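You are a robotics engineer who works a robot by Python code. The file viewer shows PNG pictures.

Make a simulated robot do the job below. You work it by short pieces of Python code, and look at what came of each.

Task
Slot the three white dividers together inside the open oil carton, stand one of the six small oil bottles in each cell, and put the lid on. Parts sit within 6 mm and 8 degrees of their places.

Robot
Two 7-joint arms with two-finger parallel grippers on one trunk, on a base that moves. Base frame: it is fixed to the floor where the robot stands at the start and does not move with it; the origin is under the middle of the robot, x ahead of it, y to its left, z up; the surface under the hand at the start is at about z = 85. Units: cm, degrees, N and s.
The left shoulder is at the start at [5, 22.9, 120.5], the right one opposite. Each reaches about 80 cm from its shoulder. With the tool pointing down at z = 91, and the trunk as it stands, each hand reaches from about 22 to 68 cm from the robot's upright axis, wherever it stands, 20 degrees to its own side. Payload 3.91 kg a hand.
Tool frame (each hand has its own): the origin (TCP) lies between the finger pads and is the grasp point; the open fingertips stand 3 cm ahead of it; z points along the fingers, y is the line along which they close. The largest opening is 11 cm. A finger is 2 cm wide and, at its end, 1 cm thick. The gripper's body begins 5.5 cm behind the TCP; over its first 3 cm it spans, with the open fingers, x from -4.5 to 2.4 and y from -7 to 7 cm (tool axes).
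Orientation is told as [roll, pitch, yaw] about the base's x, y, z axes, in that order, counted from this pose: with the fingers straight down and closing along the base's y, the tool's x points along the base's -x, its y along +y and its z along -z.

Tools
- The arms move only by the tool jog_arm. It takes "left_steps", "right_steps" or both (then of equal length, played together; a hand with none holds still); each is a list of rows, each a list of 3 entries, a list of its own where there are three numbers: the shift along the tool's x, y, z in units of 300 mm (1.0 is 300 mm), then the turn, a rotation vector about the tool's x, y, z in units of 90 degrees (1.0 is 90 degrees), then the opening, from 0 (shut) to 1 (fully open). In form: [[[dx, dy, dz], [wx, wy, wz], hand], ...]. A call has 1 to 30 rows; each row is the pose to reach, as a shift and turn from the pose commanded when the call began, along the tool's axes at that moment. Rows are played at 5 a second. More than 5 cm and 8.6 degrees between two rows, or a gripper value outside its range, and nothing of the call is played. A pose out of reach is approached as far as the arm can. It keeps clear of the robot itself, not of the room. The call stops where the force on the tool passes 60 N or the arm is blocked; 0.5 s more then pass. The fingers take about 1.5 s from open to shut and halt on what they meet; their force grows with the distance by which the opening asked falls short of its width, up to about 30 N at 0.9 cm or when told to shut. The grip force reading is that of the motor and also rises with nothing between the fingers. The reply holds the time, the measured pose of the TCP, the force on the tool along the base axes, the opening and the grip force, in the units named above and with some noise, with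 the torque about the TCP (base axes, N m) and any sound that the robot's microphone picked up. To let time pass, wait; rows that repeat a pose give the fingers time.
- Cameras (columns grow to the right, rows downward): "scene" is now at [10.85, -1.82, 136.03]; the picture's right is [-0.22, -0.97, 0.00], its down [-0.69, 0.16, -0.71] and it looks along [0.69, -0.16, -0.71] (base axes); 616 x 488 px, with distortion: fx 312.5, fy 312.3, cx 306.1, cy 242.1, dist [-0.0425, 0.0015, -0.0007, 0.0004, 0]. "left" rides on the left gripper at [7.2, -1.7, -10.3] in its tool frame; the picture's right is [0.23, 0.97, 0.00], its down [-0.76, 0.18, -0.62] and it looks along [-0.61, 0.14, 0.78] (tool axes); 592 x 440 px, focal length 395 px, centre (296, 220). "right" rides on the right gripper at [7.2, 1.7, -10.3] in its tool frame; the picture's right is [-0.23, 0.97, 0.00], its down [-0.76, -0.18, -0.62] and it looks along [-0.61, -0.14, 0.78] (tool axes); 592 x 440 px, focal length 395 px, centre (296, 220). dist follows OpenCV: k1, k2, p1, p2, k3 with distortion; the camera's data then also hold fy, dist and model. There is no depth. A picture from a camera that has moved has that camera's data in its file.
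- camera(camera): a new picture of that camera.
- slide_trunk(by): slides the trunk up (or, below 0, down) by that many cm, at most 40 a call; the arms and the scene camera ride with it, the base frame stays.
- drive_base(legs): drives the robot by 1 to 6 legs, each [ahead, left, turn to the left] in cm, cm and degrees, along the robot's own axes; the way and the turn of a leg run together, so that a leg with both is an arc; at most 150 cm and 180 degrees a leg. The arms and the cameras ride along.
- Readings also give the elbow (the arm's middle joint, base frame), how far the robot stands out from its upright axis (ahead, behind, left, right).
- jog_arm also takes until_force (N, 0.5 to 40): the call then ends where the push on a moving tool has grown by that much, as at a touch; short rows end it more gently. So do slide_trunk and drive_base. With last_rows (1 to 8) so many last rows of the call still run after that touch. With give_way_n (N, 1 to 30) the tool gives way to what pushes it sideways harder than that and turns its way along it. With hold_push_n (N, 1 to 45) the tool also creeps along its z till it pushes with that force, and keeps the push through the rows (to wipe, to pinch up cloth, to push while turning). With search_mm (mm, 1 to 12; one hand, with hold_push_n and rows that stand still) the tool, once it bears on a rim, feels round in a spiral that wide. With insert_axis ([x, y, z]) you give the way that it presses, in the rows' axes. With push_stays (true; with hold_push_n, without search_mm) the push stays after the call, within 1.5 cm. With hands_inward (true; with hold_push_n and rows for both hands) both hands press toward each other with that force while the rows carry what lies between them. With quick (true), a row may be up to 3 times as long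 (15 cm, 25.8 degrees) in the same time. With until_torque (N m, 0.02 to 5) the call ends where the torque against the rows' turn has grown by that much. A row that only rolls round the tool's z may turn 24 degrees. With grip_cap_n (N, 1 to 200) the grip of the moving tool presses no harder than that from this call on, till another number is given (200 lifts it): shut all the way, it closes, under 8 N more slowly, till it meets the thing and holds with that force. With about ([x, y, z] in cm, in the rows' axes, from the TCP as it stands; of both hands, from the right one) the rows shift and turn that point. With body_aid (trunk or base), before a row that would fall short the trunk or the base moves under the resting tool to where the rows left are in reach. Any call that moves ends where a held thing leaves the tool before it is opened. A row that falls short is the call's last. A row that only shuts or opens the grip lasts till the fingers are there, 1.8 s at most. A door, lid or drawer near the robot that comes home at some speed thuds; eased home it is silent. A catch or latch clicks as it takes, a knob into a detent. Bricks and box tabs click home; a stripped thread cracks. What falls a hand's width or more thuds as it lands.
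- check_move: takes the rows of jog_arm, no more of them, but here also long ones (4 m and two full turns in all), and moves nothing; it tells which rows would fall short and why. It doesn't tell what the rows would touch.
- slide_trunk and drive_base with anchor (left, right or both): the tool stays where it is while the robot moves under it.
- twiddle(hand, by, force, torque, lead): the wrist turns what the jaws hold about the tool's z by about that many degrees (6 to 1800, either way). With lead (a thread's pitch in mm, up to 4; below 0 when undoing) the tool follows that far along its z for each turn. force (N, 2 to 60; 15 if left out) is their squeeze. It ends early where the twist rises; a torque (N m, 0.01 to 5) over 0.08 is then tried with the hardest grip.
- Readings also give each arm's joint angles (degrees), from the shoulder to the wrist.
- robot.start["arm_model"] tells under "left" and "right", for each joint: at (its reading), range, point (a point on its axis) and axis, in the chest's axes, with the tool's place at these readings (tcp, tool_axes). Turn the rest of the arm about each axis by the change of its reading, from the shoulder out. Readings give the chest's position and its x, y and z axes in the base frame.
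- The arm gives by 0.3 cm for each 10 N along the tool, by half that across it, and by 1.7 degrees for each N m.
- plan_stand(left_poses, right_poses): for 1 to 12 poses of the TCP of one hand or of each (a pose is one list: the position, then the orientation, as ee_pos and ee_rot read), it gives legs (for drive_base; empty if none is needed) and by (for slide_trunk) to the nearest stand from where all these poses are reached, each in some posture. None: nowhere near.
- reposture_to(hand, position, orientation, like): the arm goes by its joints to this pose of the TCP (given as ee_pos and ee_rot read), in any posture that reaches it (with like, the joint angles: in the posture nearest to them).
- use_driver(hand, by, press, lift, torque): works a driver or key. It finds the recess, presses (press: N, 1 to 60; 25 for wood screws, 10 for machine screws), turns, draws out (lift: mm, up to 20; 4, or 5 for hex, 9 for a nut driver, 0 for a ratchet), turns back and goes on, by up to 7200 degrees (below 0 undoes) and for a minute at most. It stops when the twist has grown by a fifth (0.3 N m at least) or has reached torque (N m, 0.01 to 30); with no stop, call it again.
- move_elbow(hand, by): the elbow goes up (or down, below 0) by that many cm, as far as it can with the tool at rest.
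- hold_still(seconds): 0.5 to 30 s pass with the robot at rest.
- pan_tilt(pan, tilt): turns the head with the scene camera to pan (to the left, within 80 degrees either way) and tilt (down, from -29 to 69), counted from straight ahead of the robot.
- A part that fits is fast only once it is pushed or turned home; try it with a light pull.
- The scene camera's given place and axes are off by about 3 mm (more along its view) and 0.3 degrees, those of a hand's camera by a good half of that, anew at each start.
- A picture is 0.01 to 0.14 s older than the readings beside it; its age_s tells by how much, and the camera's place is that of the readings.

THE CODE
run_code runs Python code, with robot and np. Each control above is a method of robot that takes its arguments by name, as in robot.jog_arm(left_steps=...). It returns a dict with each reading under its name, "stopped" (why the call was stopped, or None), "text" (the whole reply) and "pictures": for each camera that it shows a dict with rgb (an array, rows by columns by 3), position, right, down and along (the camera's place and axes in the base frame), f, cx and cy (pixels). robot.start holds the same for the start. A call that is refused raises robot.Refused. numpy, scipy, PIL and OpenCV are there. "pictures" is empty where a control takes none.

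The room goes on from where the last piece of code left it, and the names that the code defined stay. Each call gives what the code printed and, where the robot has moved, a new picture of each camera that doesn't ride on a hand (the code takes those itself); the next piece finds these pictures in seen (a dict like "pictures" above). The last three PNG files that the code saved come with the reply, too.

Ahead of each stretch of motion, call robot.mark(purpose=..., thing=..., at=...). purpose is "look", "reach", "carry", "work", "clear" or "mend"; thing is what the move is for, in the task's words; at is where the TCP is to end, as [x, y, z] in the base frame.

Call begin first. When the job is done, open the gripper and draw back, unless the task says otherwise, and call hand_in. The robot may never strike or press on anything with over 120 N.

Request:
begin()

```text
The code runs in /workdir/runs/start0.
clock: 0.0
left_ee_pos: [41.59, 2.11, 113.57]
left_ee_rot: [0.0, 0.0, 0.0]
left_ft_force: [0.2, -1.2, 0.6]
left_moment: [0.01, -0.01, 0.03]
left_opening: 11.01
left_grip_force: 0.1
left_joint angles: [102.8, 18.2, -83.5, 95.9, -76.6, 99.0, -100.6]
left_elbow: [34.4, 30.47, 127.63]
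right_ee_pos: [40.36, -31.03, 121.03]
right_ee_rot: [-0.1, 0.0, -0.1]
right_ft_force: [0.4, -0.2, 0.3]
right_moment: [-0.01, -0.02, -0.02]
right_opening: 10.99
right_grip_force: 0.0
right_joint angles: [-19.2, 132.8, 31.5, 102.6, -49.8, 86.6, -149.5]
right_elbow: [13.74, -44.73, 140.35]
trunk travel left (down, up): [-42.5, 7.8]
robot x, y, heading: [-0.25, 0.2, -0.2]
stands out: [46.1, 29.5, 36.4, 52.4]
chest position: [-0.07, -0.04, 120.54]
chest axes: [[1.0, 0.0, 0.0], [0.0, 1.0, 0.0], [0.0, 0.0, 1.0]]
head pan, tilt: [-12.9, 45.0]
at 0 s; pictures: scene
```

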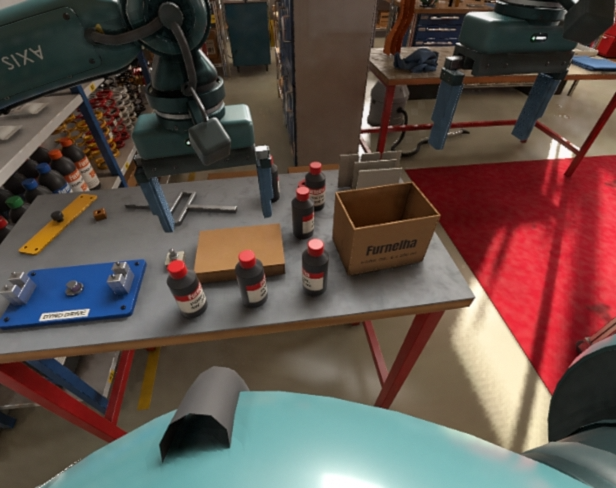

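```python
from PIL import Image
import cv2, json
print(robot.start.keys())
print(robot.start['arm_model'])
def save(p, name, scale=2, crop=None):
    im = Image.fromarray(p['rgb'].astype(np.uint8))
    if crop: im = im.crop(crop)
    im = im.resize((int(im.width*scale), int(im.height*scale)), Image.LANCZOS)
    im.save(name)
P={}
for c in ['scene','left','right']:
    r = robot.camera(camera=c)
    p = r['pictures'][c]
    P[c]=p
    print(c, {k:v for k,v in p.items() if k!='rgb'})
save(P['scene'],'s.png',4,(130,120,480,340))
save(P['left'],'l.png',2)
save(P['right'],'r.png',2)
```

```text
dict_keys(['stopped', 'text', 'clock', 'left_ee_pos', 'left_ee_rot', 'left_ft_force', 'left_moment', 'left_opening', 'left_grip_force', 'left_joint angles', 'left_elbow', 'right_ee_pos', 'right_ee_rot', 'right_ft_force', 'right_moment', 'right_opening', 'right_grip_force', 'right_joint angles', 'right_elbow', 'trunk travel left (down, up)', 'robot x, y, heading', 'stands out', 'chest position', 'chest axes', 'head pan, tilt', 'pictures', 'arm_model'])
{'left': {'at': [102.83, 18.19, -83.46, 95.86, -76.64, 99.04, -100.57], 'range': [[-66.0, 170.0], [-23.0, 147.0], [-147.0, 147.0], [2.0, 144.0], [-164.0, 164.0], [-115.0, 115.0], [-172.0, 172.0]], 'point': [[5.0, 16.46, 0.0], [5.0, 22.9, 0.0], [13.61, 25.8, 1.96], [34.27, 30.69, 6.9], [37.91, 21.8, 8.87], [41.6, 1.99, 12.08], [41.6, 1.99, 6.58]], 'axis': [[0.0, -1.0, 0.0], [-0.222, 0.0, 0.975], [-0.9263, -0.3121, -0.2109], [0.2552, -0.1082, -0.9608], [-0.1811, 0.9708, -0.1574], [0.983, 0.1834, -0.0001], [0.0, 0.0002, 1.0]], 'slides': [False, False, False, False, False, False, False], 'tcp': [41.6, 1.99, -6.92], 'tool_axes': [[-1.0, 0.0, 0.0], [0.0, 1.0, -0.0002], [0.0, -0.0002, -1.0]]}, 'right': {'at': [-19.15, 132.79, 31.52, 102.57, -49.8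, 86.62, -149.52], 'range': [[-66.0, 170.0], [-23.0, 147.0], [-147.0, 147.0], [2.0, 144.0], [-164.0, 164.0], [-115.0, 115.0], [-172.0, 172.0]], 'point': [[5.0, -16.46, 0.0], [5.0, -22.9, 0.0], [7.07, -29.73, 5.97], [13.77, -44.94, 20.06], [22.87, -41.36, 20.78], [40.42, -31.03, 19.58], [40.42, -31.03, 14.08]], 'axis': [[0.0, -1.0, 0.0], [-0.9446, 0.0, 0.3281], [0.2229, -0.7339, 0.6417], [-0.2886, 0.579, 0.7625], [0.8603, 0.5064, -0.0589], [-0.5073, 0.8618, 0.0], [0.0, 0.0, -1.0]], 'slides': [False, False, False, False, False, False, False], 'tcp': [40.42, -31.03, 0.58], 'tool_axes': [[-1.0, 0.0, 0.0], [0.0, 1.0, 0.0], [0.0, 0.0, -1.0]]}}
scene {'position': array([ 10.85,  -1.82, 136.03]), 'right': array([-0.2241, -0.9746,  0.    ]), 'down': array([-0.6895,  0.1585, -0.7068]), 'along': array([ 0.6888, -0.1584, -0.7074]), 'f': 312.5, 'cx': 306.1, 'cy': 242.1, 'fy': 312.3, 'dist': array([-0.0425,  0.0015, -0.0007,  0.0004,  0.    ]), 'model': 'radial', 'age_s': 0.034}
left {'position': array([ 34.35,   0.37, 123.93]), 'right': array([-2.273e-01,  9.738e-01,  6.000e-04]), 'down': array([0.7618, 0.1775, 0.623 ]), 'along': array([ 0.6066,  0.1421, -0.7822]), 'f': 394.9, 'cx': 296.0, 'cy': 220.0, 'age_s': 0.022}
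right {'position': array([ 33.14, -29.33, 131.42]), 'right': array([ 0.2254,  0.9742, -0.001 ]), 'down': array([ 0.7628, -0.1759,  0.6222]), 'along': array([ 0.606 , -0.141 , -0.7829]), 'f': 394.9, 'cx': 296.0, 'cy': 220.0, 'age_s': 0.032}
at 0 s; pictures: s.png, l.png, r.png
```

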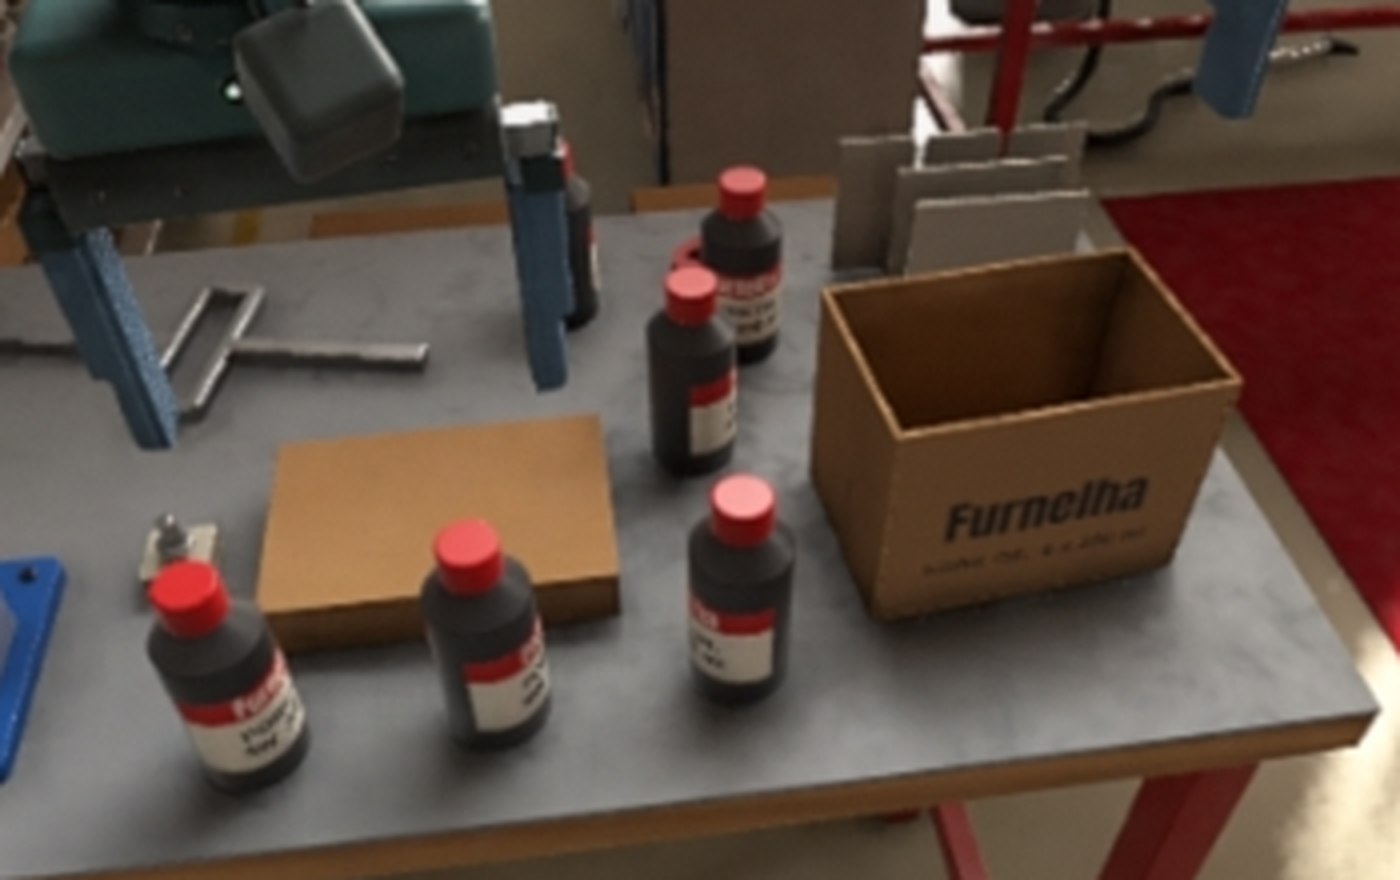

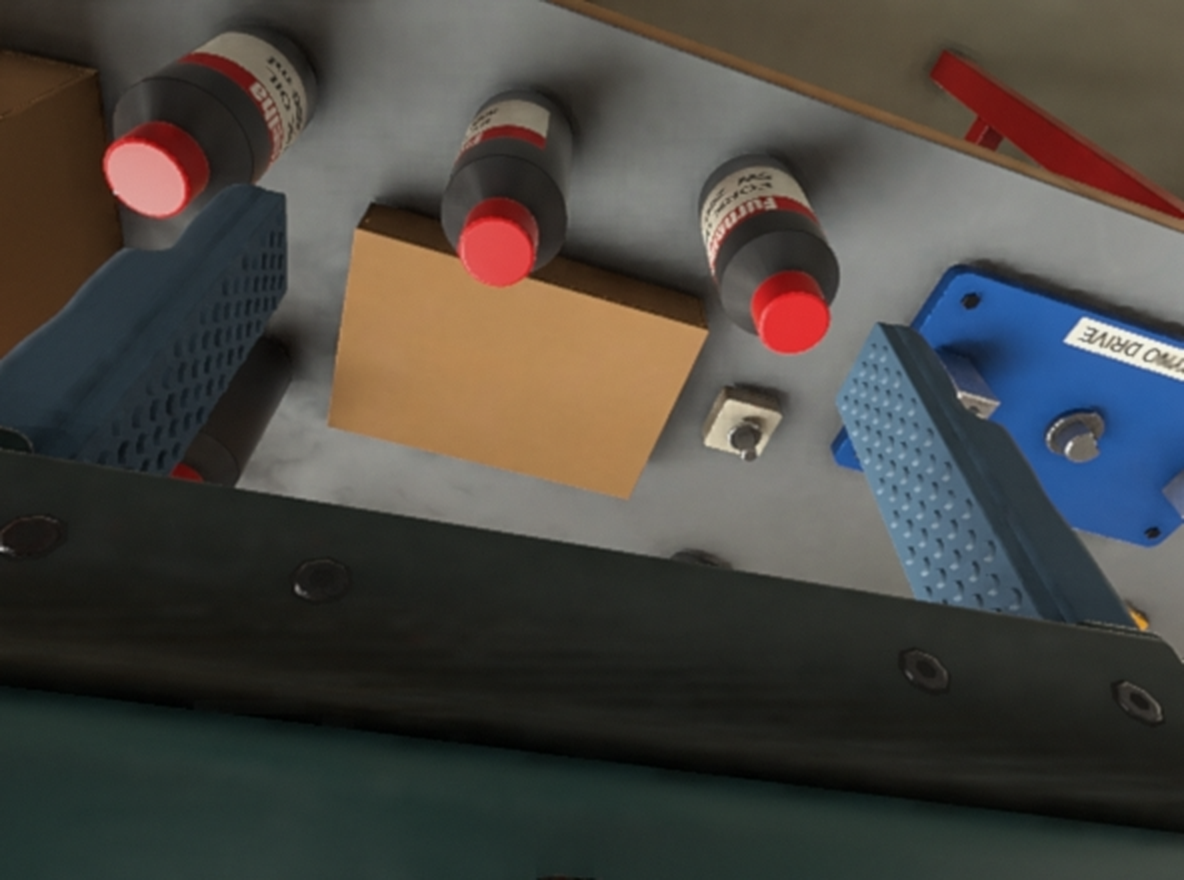

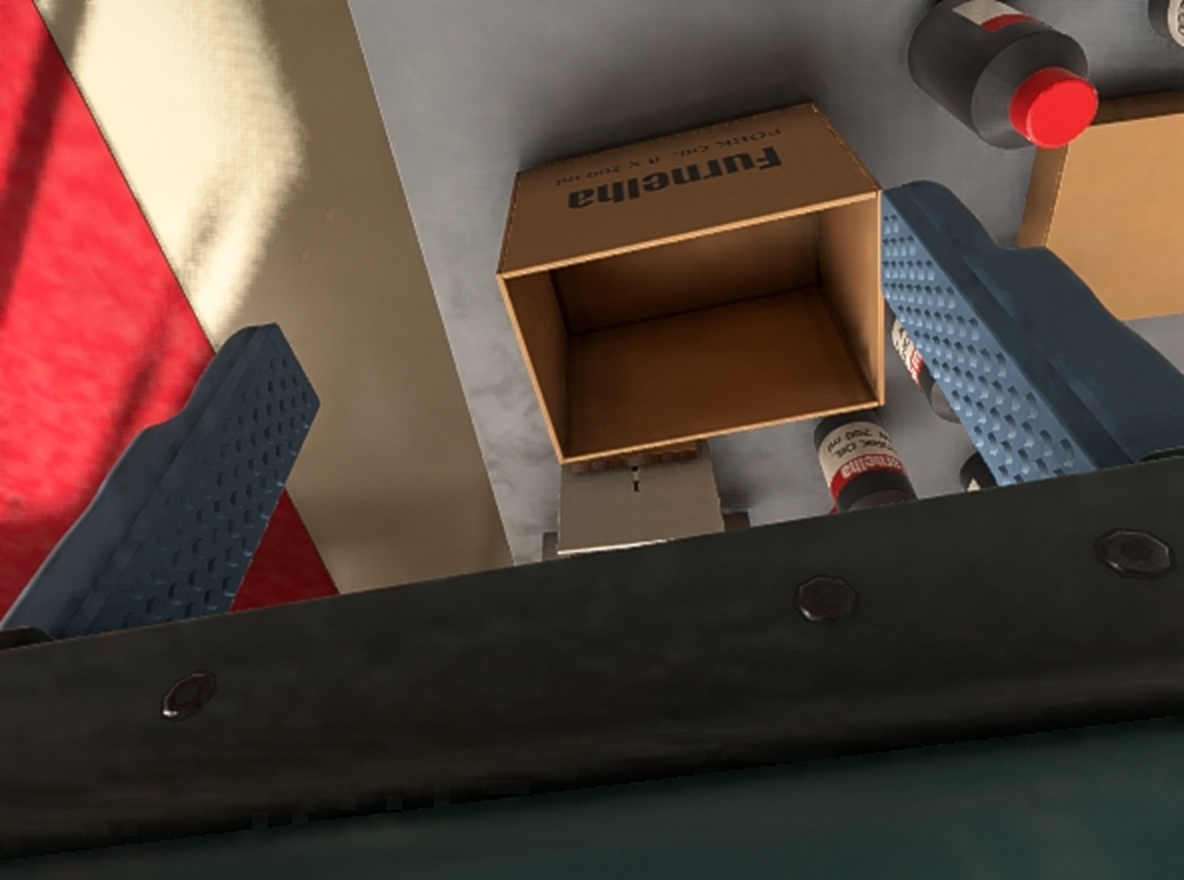

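```python
def ray(p,u,v):
    if 'dist' in p:
        K=np.array([[p['f'],0,p['cx']],[0,p['fy'],p['cy']],[0,0,1]])
        x,y=cv2.undistortPoints(np.array([[[u,v]]],float),K,np.array(p['dist']))[0,0]
    else:
        x=(u-p['cx'])/p['f']; y=(v-p['cy'])/p['f']
    d=np.array(p['along'])+x*np.array(p['right'])+y*np.array(p['down'])
    return np.array(p['position']),d/np.linalg.norm(d)
def onz(p,u,v,z):
    o,d=ray(p,u,v); return o+d*(z-o[2])/d[2]
def proj(p,X):
    X=np.atleast_2d(np.array(X,float))-p['position']
    z=X@p['along']; x=X@p['right']/z; y=X@p['down']/z
    if 'dist' in p:
        k1,k2,p1,p2,k3=p['dist']; r2=x*x+y*y
        s=1+k1*r2+k2*r2*r2+k3*r2**3
        x,y=x*s+2*p1*x*y+p2*(r2+2*x*x), y*s+p1*(r2+2*y*y)+2*p2*x*y
    return np.stack([p['cx']+p['f']*x,p['cy']+p.get('fy',p['f'])*y],-1)
def tri(*obs):
    A=np.zeros((3,3));b=np.zeros(3);R=[]
    for p,u,v in obs:
        o,d=ray(p,u,v);M=np.eye(3)-np.outer(d,d);A+=M;b+=M@o;R.append((o,M))
    X=np.linalg.solve(A,b)
    return X,[round(float(np.linalg.norm(M@(X-o))),2) for o,M in R]
from PIL import ImageDraw
def zoom(p,name,box,scale=6,gain=1.0,step=10,pts=None,lines=None,gamma=1.0):
    a=p['rgb'].astype(float)/255
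    a=np.clip((a**gamma)*gain,0,1)
    im=Image.fromarray((a*255).astype(np.uint8)).crop(box)
    im=im.resize((im.width*scale,im.height*scale),Image.BICUBIC)
    d=ImageDraw.Draw(im)
    f=lambda u,v:((u-box[0]+.5)*scale,(v-box[1]+.5)*scale)
    for u in range((box[0]//step+1)*step,box[2],step):
        x,_=f(u,0); d.line([(x,0),(x,8)],fill=(255,255,0)); d.text((x+2,8),str(u),fill=(255,255,0))
    for v in range((box[1]//step+1)*step,box[3],step):
        _,y=f(0,v); d.line([(0,y),(8,y)],fill=(255,255,0)); d.text((10,y-4),str(v),fill=(255,255,0))
    if pts is not None:
        for u,v in pts:
            x,y=f(u,v); d.ellipse([x-2,y-2,x+2,y+2],outline=(0,255,0))
    if lines is not None:
        for L in lines:
            d.line([f(u,v) for u,v in L],fill=(0,255,255))
    im.save(name)
np.set_printoptions(precision=2,suppress=True)
def avgpic(c,n=6):
    ps=[robot.camera(camera=c)['pictures'][c] for i in range(n)]
    p=dict(ps[-1]); p['rgb']=np.mean([q['rgb'].astype(float) for q in ps],0)
    for k in ['position','right','down','along']: p[k]=np.mean([q[k] for q in ps],0)
    return p
P0={c:avgpic(c) for c in ['scene','left','right']}
zoom(P0['scene'],'s.png',(320,140,450,285),8,gamma=0.8)
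zoom(P0['right'],'r.png',(235,35,455,295),5,gamma=0.8)
zoom(P0['right'],'r2.png',(255,210,385,290),10,gamma=0.8)
```

```text
at 0 s; pictures: s.png, r.png, r2.png
```

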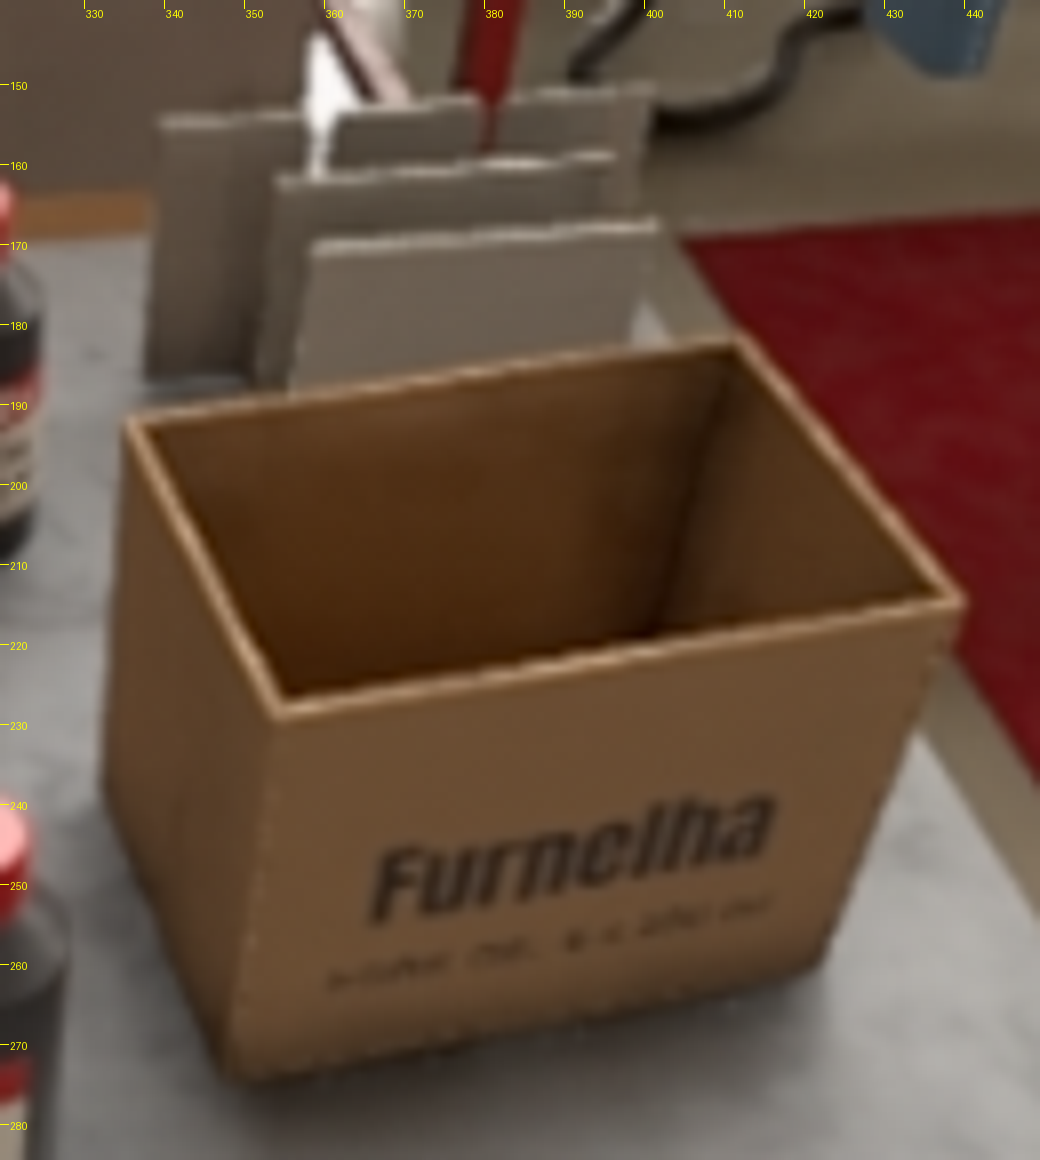

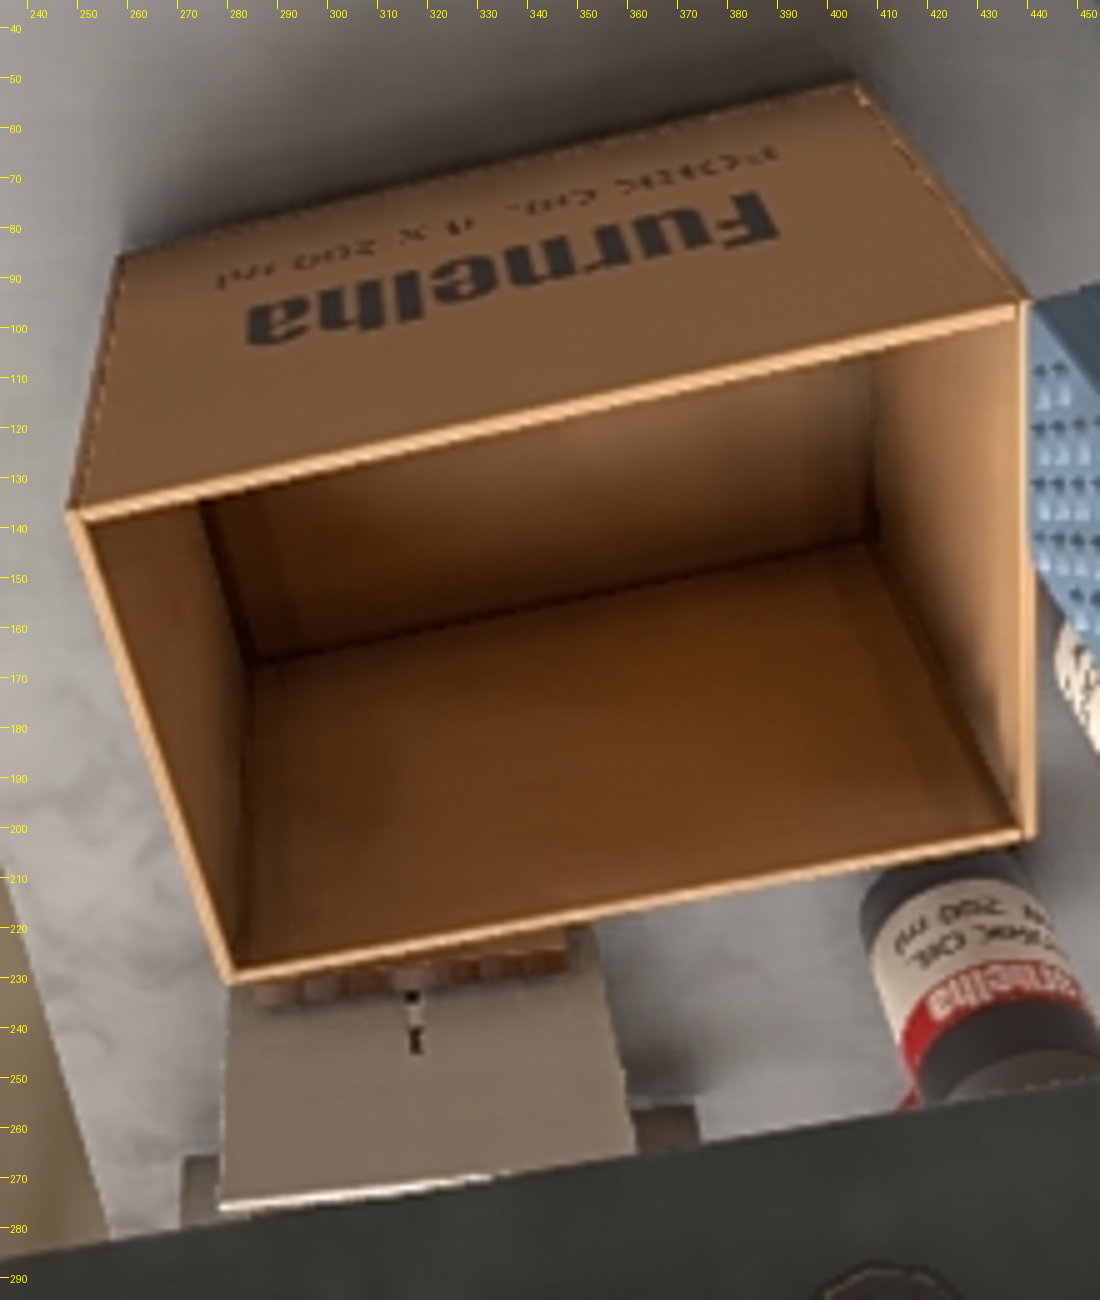

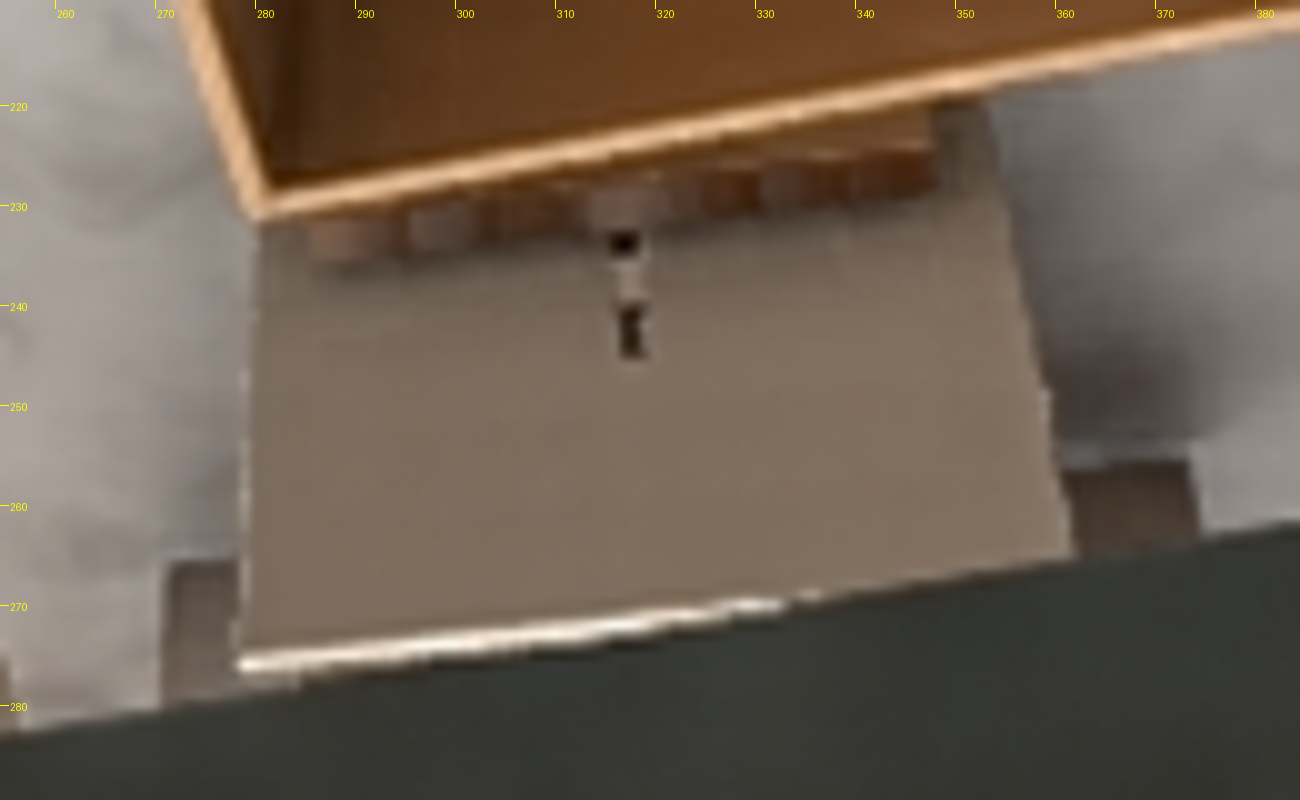

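```python
S,L,Rr=P0['scene'],P0['left'],P0['right']
for n,a,b in [('NL',(353.9,229.2),(440.4,94.2)),('NR',(440.2,214.7),(247.8,136.5)),('FR',(411.8,181.5),(279.6,231.7)),('FL',(334.8,191.5),(441.8,202)),
  ('bNL',(347.5,275.3),(406,50.5)),('bNR',(421.8,260.3),(258,85.7)),('d1R',(401.7,167.5),(278.3,275.8))]:
    print(n,tri((S,*a),(Rr,*b)))
zoom(S,'s.png',(150,215,345,325),6,gamma=0.8)
zoom(L,'l.png',(30,0,440,270),3,gamma=0.8,step=20)
zoom(S,'s2.png',(255,140,345,250),9,gamma=0.8)
```

```text
NL (array([ 48.86, -19.71,  97.73]), [0.47, 0.47])
NR (array([ 48.91, -37.17,  97.9 ]), [0.56, 0.56])
FR (array([ 61.46, -37.55,  97.03]), [0.43, 0.43])
FL (array([ 60.88, -19.63,  97.57]), [0.39, 0.39])
bNL (array([ 48.78, -19.83,  84.65]), [0.52, 0.52])
bNR (array([ 48.85, -37.11,  84.92]), [0.64, 0.64])
d1R (array([ 71.31, -40.41,  94.22]), [0.41, 0.41])
at 0 s; pictures: s.png, l.png, s2.png
```

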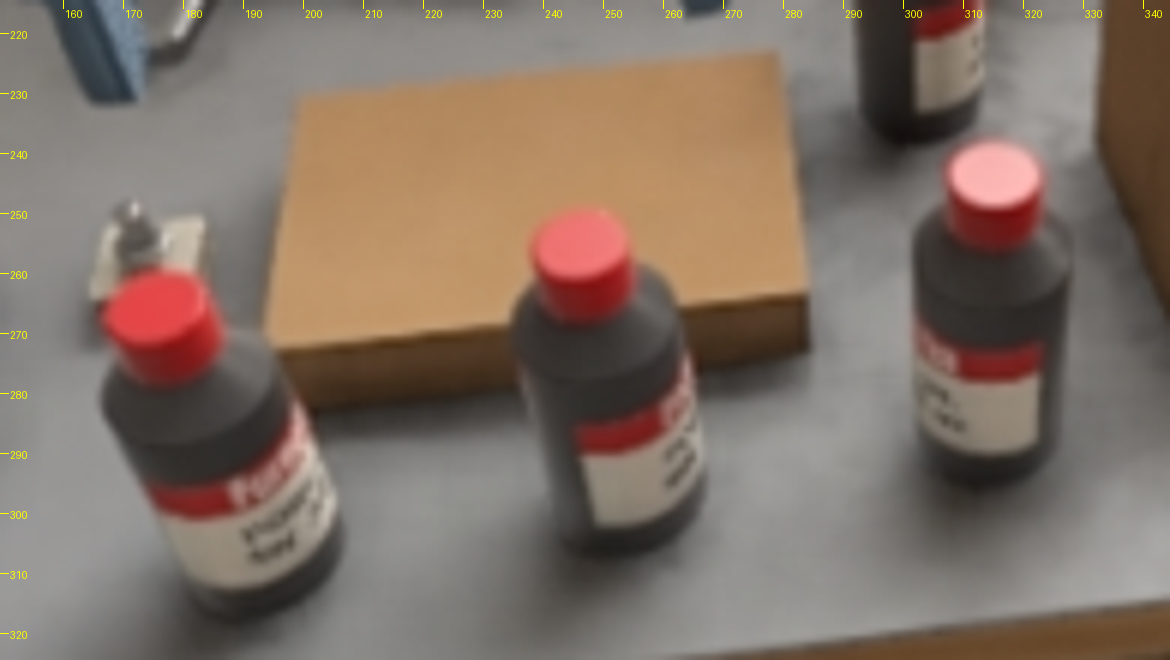

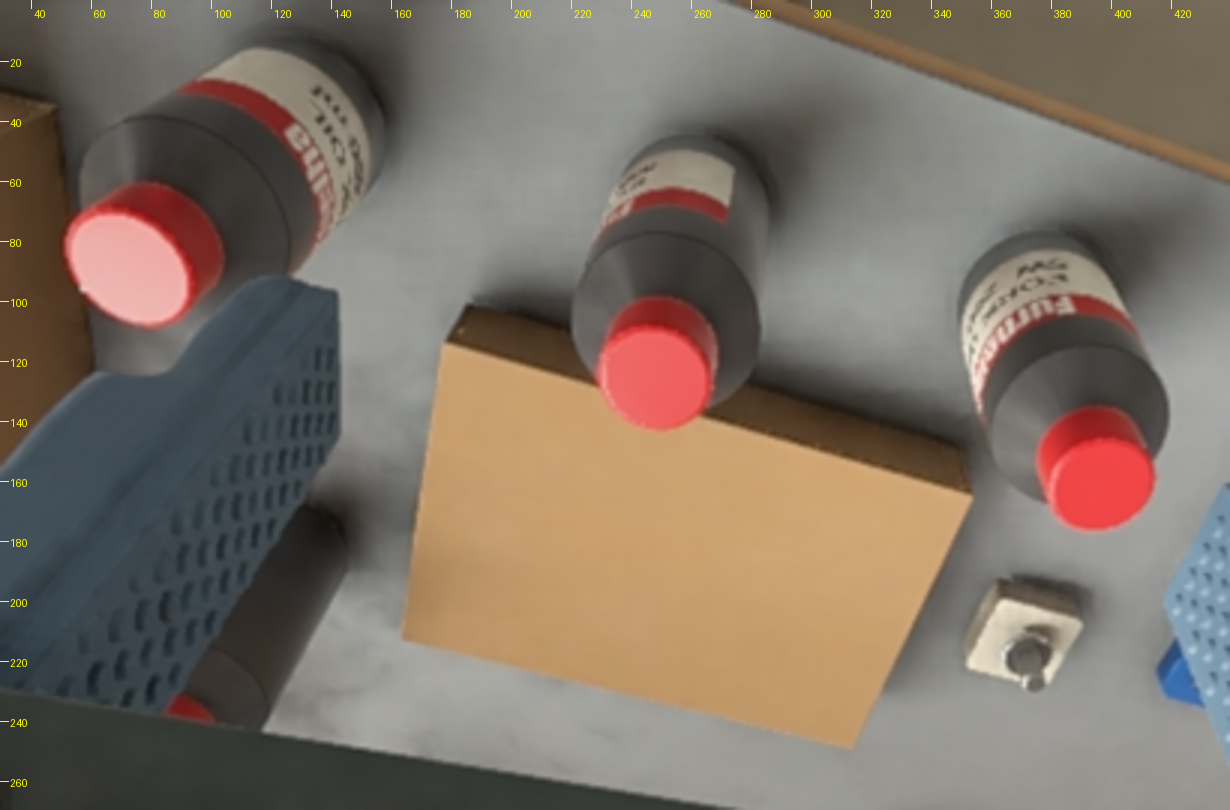

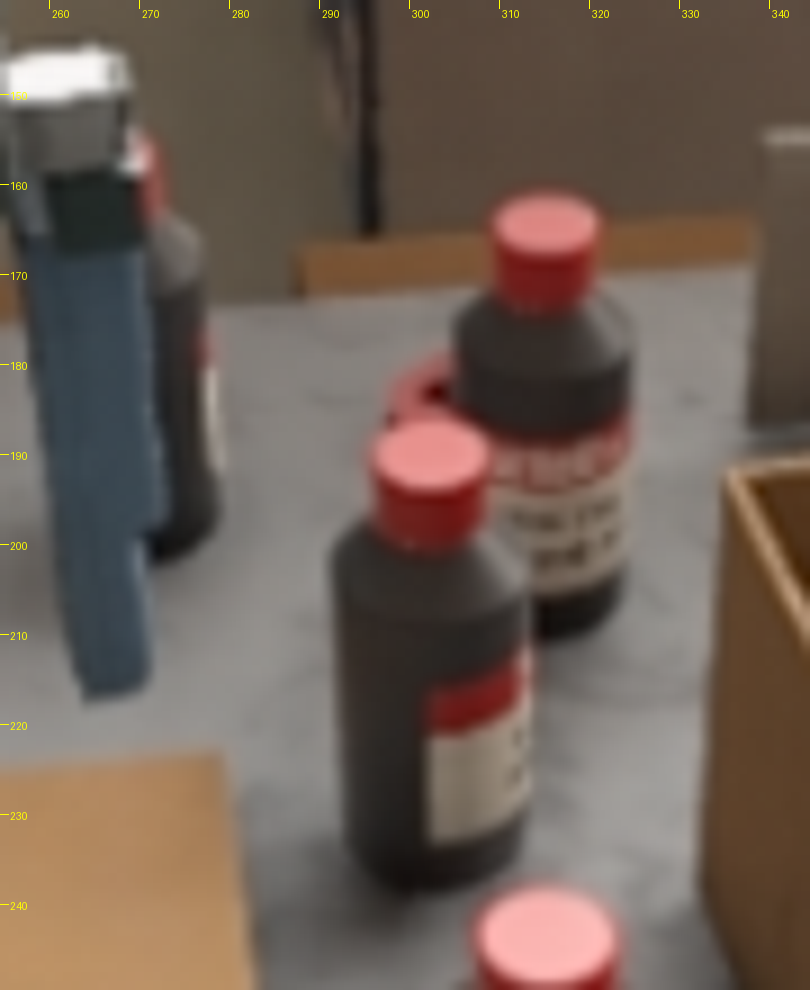

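```python
for n,a,b in [('lidNR',(284.1,263),(177.3,113.5)),('lidNL',(193.3,273),(353.7,164.5)),('lidFL',(199.3,230.3),(313.5,249)),('lidFR',(279.3,222.8),(163.5,212.3)),('lidbNR',(284.5,272.8),(185.3,100.5)),
  ('b1',(315.2,243.4),(72.5,89.5)),('b2',(246.2,255),(247.5,125.3)),('b3',(175.3,265.6),(396.3,160.5)),('bNL',(347.5,275.3),(48,33.5))]:
    print(n,tri((S,*a),(L,*b)))
print('b1 LR',tri((L,72.5,89.5),(Rr,531,55.5)),tri((S,315.2,243.4),(Rr,531,55.5)))
print('bNL',tri((L,48,33.5),(Rr,406,50.5)))
zoom(Rr,'r.png',(440,0,592,180),6,gamma=0.8)
for n,a in [('b4',(302.3,189.8)),('b5',(315.2,164.3))]:
    print(n,onz(S,*a,97.3))
print(onz(S,269,199,85))
```

```text
lidNR (array([51.17, -6.71, 89.83]), [0.05, 0.05])
lidNL (array([52.91, 10.78, 89.35]), [0.09, 0.09])
lidFL (array([64.69,  9.68, 89.72]), [0.1, 0.1])
lidFR (array([62.86, -7.67, 90.04]), [0.01, 0.01])
lidbNR (array([51.1 , -6.62, 86.92]), [0.04, 0.04])
b1 (array([ 46.81, -11.68,  98.44]), [0.01, 0.01])
b2 (array([46.64, -0.1 , 98.56]), [0.08, 0.08])
b3 (array([47.21, 11.23, 98.09]), [0.15, 0.15])
bNL (array([ 47.94, -18.94,  86.43]), [0.04, 0.04])
b1 LR (array([ 47.31, -12.36,  96.98]), [0.2, 0.2]) (array([ 47.43, -12.17,  97.2 ]), [0.47, 0.47])
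bNL (array([ 48.62, -20.05,  84.16]), [0.11, 0.11])
b4 [ 63.93 -13.2   97.3 ]
b5 [ 73.17 -18.33  97.3 ]
[78.7  -7.21 85.  ]
at 0 s; pictures: r.png
```

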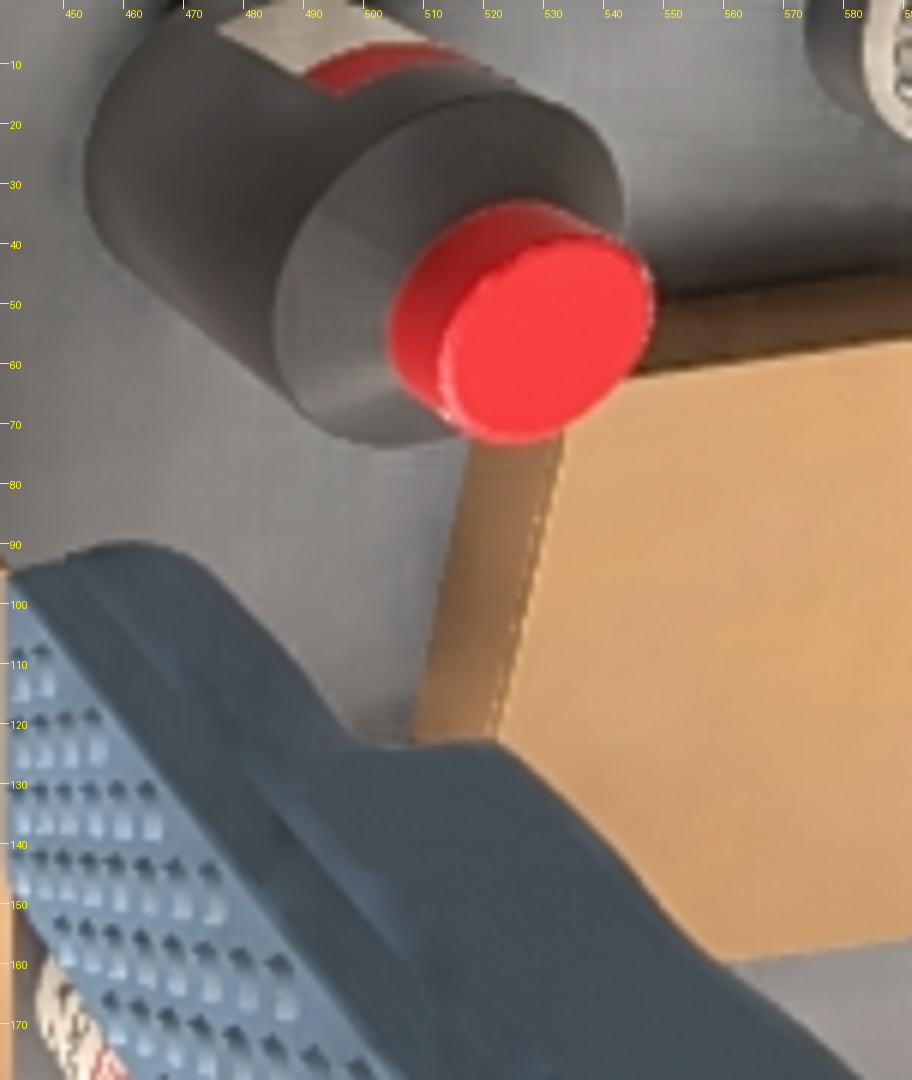

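```python
for n,a,z in [('tableNR',(474,297),85),('tableN mid',(200,331),85),('tableN L',(0,354),85),('tableFR',(404,170),85),('leg foot NR',(381,405),0),('leg top',(428,316),80),('leg FR',(385,378),0),('leg NL',(115,437),0)]:
    print(n,onz(S,*a,z))
for n,a in [('d1L',(358.6,170.4)),('d1R',(401.7,167.5)),('d2L',(354,162.2)),('d2R',(396.3,158.7)),('d3L',(339.3,154.8)),('d3R',(401.2,150.4))]:
    print(n,onz(S,*a,94.2))
print(onz(S,337.5,187,85.3))
zoom(S,'s.png',(0,280,500,488),2,gamma=0.7,step=20)
r=robot.plan_stand(right_poses=[[80,-35,95,0,0,-90],[80,-35,108,0,0,-90],[55,-28.5,95,0,0,-90],[58,-31,110,0,0,0],[58,-9,88,0,0,-90]],left_poses=[[47,11,98,0,0,0],[47,-12,98,0,0,0],[78.7,-7,98,0,0,0],[73,-18,98,0,0,0],[55,-19,98,0,0,90]])
print(r)
```

```text
tableNR [ 38.02 -42.28  85.  ]
tableN mid [42.65 10.58 85.  ]
tableN L [45.36 45.69 85.  ]
tableFR [ 83.94 -48.99  85.  ]
leg foot NR [ 44.69 -40.98   0.  ]
leg top [ 38.72 -34.05  80.  ]
leg FR [ 54.65 -46.88   0.  ]
leg NL [55.74 63.84  0.  ]
d1L [ 73.04 -29.4   94.2 ]
d1R [ 71.96 -40.43  94.2 ]
d2L [ 76.96 -29.57  94.2 ]
d2R [ 76.22 -40.93  94.2 ]
d3L [ 81.35 -27.01  94.2 ]
d3R [ 79.99 -44.1   94.2 ]
[ 79.48 -26.59  85.3 ]
{'stopped': None, 'text': 'legs: None\nby: None', 'legs': None, 'by': None, 'pictures': {}}
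at 0 s; pictures: scene, s.png
```

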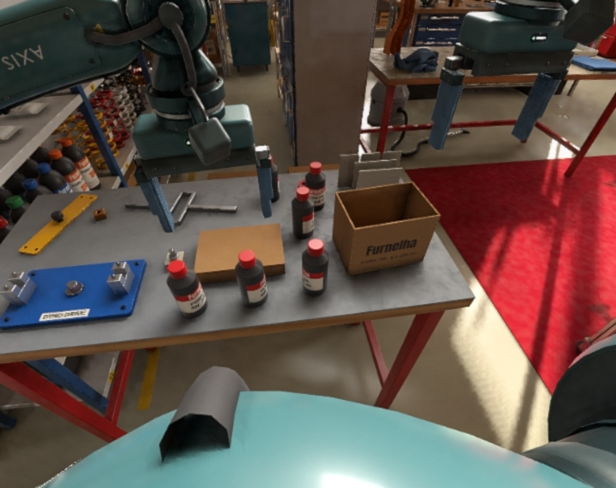

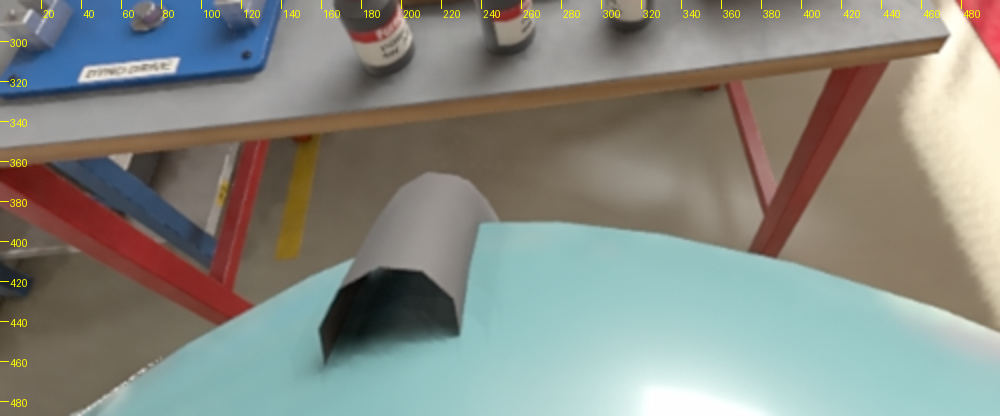

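```python
def ps(**k):
    try:
        r=robot.plan_stand(**k); print(k,'->',r['text'].replace('\n',' | '))
    except Exception as e: print(k,'ERR',e)
ps(right_poses=[[80.5,-35,95,0,0,-95]])
ps(right_poses=[[80.5,-35,95,0,0,-95],[80.5,-35,108,0,0,-95]])
ps(right_poses=[[80.5,-35,95,0,0,-95],[80.5,-35,108,0,0,-95],[55,-28.5,95,0,0,-90],[55,-28.5,110,0,0,-90],[58,-31,110,0,0,0],[58,-26,95,0,0,0]])
ps(right_poses=[[78.7,-7,99,0,0,0],[73,-18,99,0,0,0],[55,-28.5,95,0,0,-90]])
ps(left_poses=[[78.7,-7,99,0,0,0],[73,-18,99,0,0,0]])
ps(left_poses=[[47,11,99,0,0,0],[47,-12,99,0,0,0]])
ps(left_poses=[[55,-19,99,0,0,-90]])
ps(left_poses=[[55,-19,99,0,0,90]])
ps(left_poses=[[55,-19,99,0,0,-90],[58,11,90,0,0,-90]],right_poses=[[55,-38,99,0,0,-90],[58,-8,90,0,0,-90]])
```

```text
{'right_poses': [[80.5, -35, 95, 0, 0, -95]]} -> legs: [[22.5, -7.5, 0.0], [0.0, 0.0, 15.0]] | by: 0.0
{'right_poses': [[80.5, -35, 95, 0, 0, -95], [80.5, -35, 108, 0, 0, -95]]} -> legs: [[22.5, -7.5, 0.0], [0.0, 0.0, 15.0]] | by: 0.0
{'right_poses': [[80.5, -35, 95, 0, 0, -95], [80.5, -35, 108, 0, 0, -95], [55, -28.5, 95, 0, 0, -90], [55, -28.5, 110, 0, 0, -90], [58, -31, 110, 0, 0, 0], [58, -26, 95, 0, 0, 0]]} -> legs: [[22.5, -7.5, 0.0], [0.0, 0.0, 15.0]] | by: 0.0
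{'right_poses': [[78.7, -7, 99, 0, 0, 0], [73, -18, 99, 0, 0, 0], [55, -28.5, 95, 0, 0, -90]]} -> legs: [[22.5, 0.0, 0.0], [0.0, 0.0, 15.0]] | by: 0.0
{'left_poses': [[78.7, -7, 99, 0, 0, 0], [73, -18, 99, 0, 0, 0]]} -> legs: [[15.0, -15.0, 0.0], [0.0, 0.0, -30.0]] | by: 0.0
{'left_poses': [[47, 11, 99, 0, 0, 0], [47, -12, 99, 0, 0, 0]]} -> legs: [[7.5, 0.0, 0.0]] | by: 0.0
{'left_poses': [[55, -19, 99, 0, 0, -90]]} -> legs: [[15.0, -7.5, 0.0]] | by: 0.0
{'left_poses': [[55, -19, 99, 0, 0, 90]]} -> legs: [[15.0, -7.5, 0.0]] | by: 0.0
{'left_poses': [[55, -19, 99, 0, 0, -90], [58, 11, 90, 0, 0, -90]], 'right_poses': [[55, -38, 99, 0, 0, -90], [58, -8, 90, 0, 0, -90]]} -> legs: [[22.5, -7.5, 0.0]] | by: 0.0
at 0 s; pictures: scene
```

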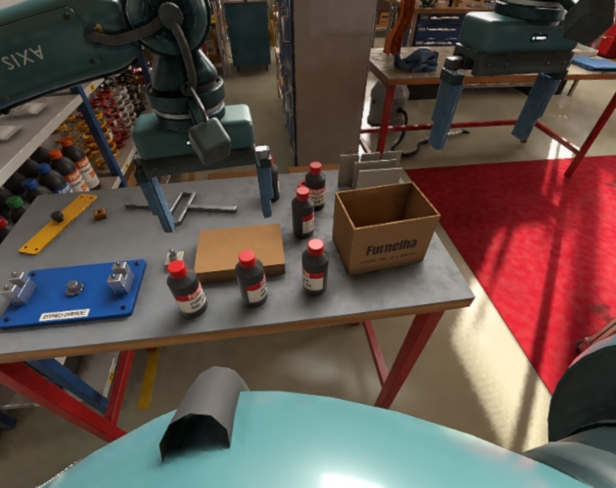

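```python
from scipy.spatial.transform import Rotation as Rot, Slerp
R0=np.diag([-1.,1,-1])
def Rof(rpy): return Rot.from_euler('xyz',rpy,degrees=True).as_matrix()@R0
def rpyof(R): return Rot.from_matrix(R@R0.T).as_euler('xyz',degrees=True)
ST=dict(robot.start)
def pose(h): return np.array(ST[h+'_ee_pos'],float),Rof(ST[h+'_ee_rot'])
def row(p0,Ra,p,R,g):
    return [list(map(float,Ra.T@(np.array(p)-p0)/30)),list(map(float,Rot.from_matrix(Ra.T@R).as_rotvec(degrees=True)/90)),float(np.clip(g,0,1))]
def chk(h,poses,off=(0,0,0)):
    p0,Ra=pose(h)
    rows=[row(p0,Ra,np.array(q[:3])-np.array(off),Rof(q[3:6]),1) for q in poses]
    try:
        r=robot.check_move(**{h+'_steps':rows}); print(h,r['text'])
    except Exception as e: print('ERR',e)
off=(21.5,-7,0)
chk('right',[[72,-35,112,0,0,-60],[80.7,-35.5,105,0,0,-95],[80.7,-35.5,94.5,0,0,-95],[80.7,-35.5,110,0,0,-95],[55,-28.5,110,0,0,-90],[55,-28.5,94.5,0,0,-90],[55,-28.5,108,0,0,-90],[76,-37,108,0,0,-95],[58,-31,110,0,0,0],[58,-31,94.5,0,0,0],[58,-26,94.5,0,0,0]],off)
chk('right',[[55,-28,113,0,0,0],[78.7,-7,104,0,0,0],[78.7,-7,98,0,0,0],[78.7,-7,113,0,0,0],[47,-12,113,0,0,0],[47,-12,98,0,0,0],[47,11,98,0,0,0],[47,11,113,0,0,0],[52,-34,113,0,0,0],[52,-34,98,0,0,0]],off)
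chk('left',[[47,11,113,0,0,0],[47,11,98,0,0,0],[47,0,98,0,0,0],[47,0,113,0,0,0],[52,-23,113,0,0,0],[52,-23,98,0,0,0],[58,-23,98,0,0,0],[58,-23,113,0,0,0],[78.7,-7,113,0,0,0],[78.7,-7,98,0,0,0]],off)
chk('left',[[58,12,105,0,0,-90],[58,12,88.5,0,0,-90],[58,12,105,0,0,-90],[55,-18,105,0,0,-90],[55,-18,98,0,0,-90]],off)
chk('right',[[58,-8,115,0,0,45],[58,-8,105,0,0,90],[58,-8,88.5,0,0,90],[58,-8,105,0,0,90],[55,-38,105,0,0,90],[55,-38,98,0,0,90]],off)
chk('right',[[58,-8,105,0,0,-90],[58,-8,88.5,0,0,-90],[58,-8,105,0,0,-90],[55,-38,105,0,0,-90],[55,-38,98,0,0,-90]],off)
```

```text
right right hand would fall short: row 2, 3, 4 (row 2: joint 1, 2 at its end (1 is at the shoulder); short by 1.6 cm and 5.0 degrees; another posture of the arm reaches the last pose; with body_aid the robot looks for a place from which the rows are in reach)
right right hand would fall short: row 2, 3, 4, 5, 6, 7, 8, 9 (row 2: joint 1, 2 at its end (1 is at the shoulder); short by 18.4 cm and 0.0 degrees; another posture of the arm reaches the last pose; with body_aid the robot looks for a place from which the rows are in reach)
left left hand would fall short: row 2, 3 (row 2: joint 4 at its end (1 is at the shoulder); short by 11.1 cm and 0.0 degrees; another posture of the arm reaches the last pose; with body_aid the robot looks for a place from which the rows are in reach)
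left left hand would fall short: row 1, 2, 3, 4 (row 1: joint 7 at its end (1 is at the shoulder); short by 4.6 cm and 21.0 degrees; another posture of the arm reaches the last pose; with body_aid the robot looks for a place from which the rows are in reach)
right right hand would fall short: row 1, 2, 3, 4, 5, 6 (row 1: joint 2 at its end (1 is at the shoulder); short by 8.7 cm and 12.0 degrees; another posture of the arm reaches the last pose; with body_aid the robot looks for a place from which the rows are in reach)
right right hand would fall short: row 1, 2, 3, 4 (row 1: joint 1, 2 at its end (1 is at the shoulder); short by 9.5 cm and 24.0 degrees; another posture of the arm reaches the last pose; with body_aid the robot looks for a place from which the rows are in reach)
at 0 s; pictures: scene
```

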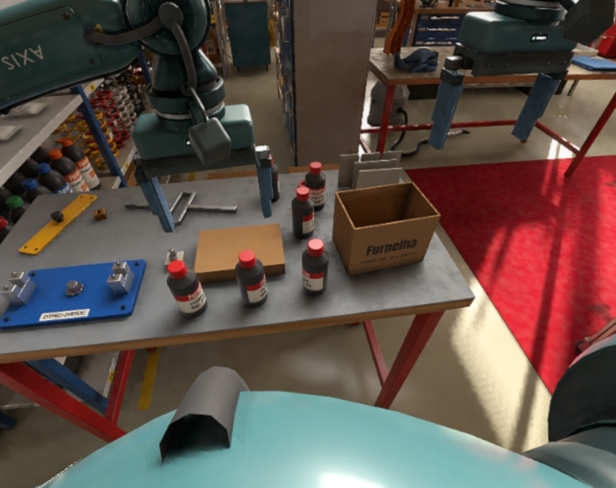

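```python
from scipy.optimize import least_squares
AM=robot.start['arm_model']
def fk(h,q,full=False):
    m=AM[h];R=np.eye(3);t=np.zeros(3);pts=[]
    for i in range(7):
        a=np.array(m['axis'][i]);a=a/np.linalg.norm(a);c=np.array(m['point'][i])
        pts.append(R@c+t)
        Ri=Rot.from_rotvec(a*np.radians(q[i]-m['at'][i])).as_matrix()
        t=R@(c-Ri@c)+t;R=R@Ri
    p=R@np.array(m['tcp'])+t;Rt=R@np.array(m['tool_axes']).T
    return (p,Rt,np.array(pts)) if full else (p,Rt)
def ik(h,p,R,q0,w=0.002):
    rg=np.array(AM[h]['range']);mid=rg.mean(1);hw=(rg[:,1]-rg[:,0])/2
    def f(q):
        a,B=fk(h,q)
        return np.r_[a-p,Rot.from_matrix(B@R.T).as_rotvec()*30,0.05*((q-mid)/hw)**3,w*(q-q0)/10]
    s=least_squares(f,np.clip(q0,rg[:,0]+.5,rg[:,1]-.5),bounds=(rg[:,0],rg[:,1]))
    e=np.linalg.norm(s.fun[:6])
    return s.x,e,np.min(np.minimum(s.x-rg[:,0],rg[:,1]-s.x))
CH=np.array([21.5,-7,120.5])
rng=np.random.default_rng(0)
def sols(h,q6,n=14,ch=None):
    ch=CH if ch is None else ch
    rg=np.array(AM[h]['range']);out=[]
    for i in range(n):
        q,e,m=ik(h,np.array(q6[:3])-ch,Rof(q6[3:]),rng.uniform(rg[:,0],rg[:,1]),w=1e-5)
        if e<0.05 and not any(np.abs(q-o[0]).max()<10 for o in out): out.append((q,m))
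    print(h,q6)
    for q,m in out: print('   ',np.round(q),round(m),'elbow',fk(h,q,True)[2][3]+ch)
sols('right',[80.7,-35.5,95,0,0,-95])
sols('right',[55,-28.5,95,0,0,-90])
sols('right',[58,-28.5,95,0,0,0])
sols('right',[47,-12,98,0,0,0])
sols('right',[78.7,-7,98,0,0,0])
sols('left',[47,11,98,0,0,0])
sols('left',[55,-23,98,0,0,0])
```

```text
right [80.7, -35.5, 95, 0, 0, -95]
    [ 86.  35. -96.  60. -88.  81. -60.] 34 elbow [ 52.94 -46.1  118.56]
    [  94.  -21.  113.   60. -105.  -74.   60.] 2 elbow [ 56.   -20.27 121.89]
    [  78.  -23.   79.   60.  103.   90. -121.] 0 elbow [ 55.2  -19.59 114.55]
right [55, -28.5, 95, 0, 0, -90]
    [ 75.  61. -87. 130.  77. -87. 160.] 12 elbow [ 42.89 -55.93 116.17]
    [  83.   60.  -97.  130. -101.   83.  -19.] 14 elbow [ 43.36 -55.9  118.22]
    [-56. 135.  35. 130. -89.  53. -17.] 10 elbow [ 46.27 -50.89 132.06]
right [58, -28.5, 95, 0, 0, 0]
    [ -57.  137.   37.  124.  -85.   53. -112.] 9 elbow [ 47.15 -50.19 131.78]
    [ 82.  58. -95. 124.  80. -83.  67.] 20 elbow [ 44.51 -55.08 117.95]
    [  85.   58.  -98.  124.  -99.   82. -113.] 20 elbow [ 44.67 -55.03 118.72]
right [47, -12, 98, 0, 0, 0]
    [  96.   23. -103.  134.   87.  -78.  111.] 10 elbow [ 55.72 -40.06 123.35]
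    [  99.   22. -105.  134.  -93.   76.  -69.] 10 elbow [ 55.68 -39.81 124.42]
right [78.7, -7, 98, 0, 0, 0]
    [ 87.   1. -92.  49.  89. -87.  49.] 24 elbow [ 57.47 -28.22 118.82]
left [47, 11, 98, 0, 0, 0]
left [55, -23, 98, 0, 0, 0]
    [ 90. -13. -96.  83.  91. -84.  96.] 10 elbow [ 56.22   6.87 120.22]
    [ 92. -14. -99.  83. -87.  81. -84.] 9 elbow [ 56.16   6.72 121.43]
at 0 s; pictures: none, as the robot has not moved
```

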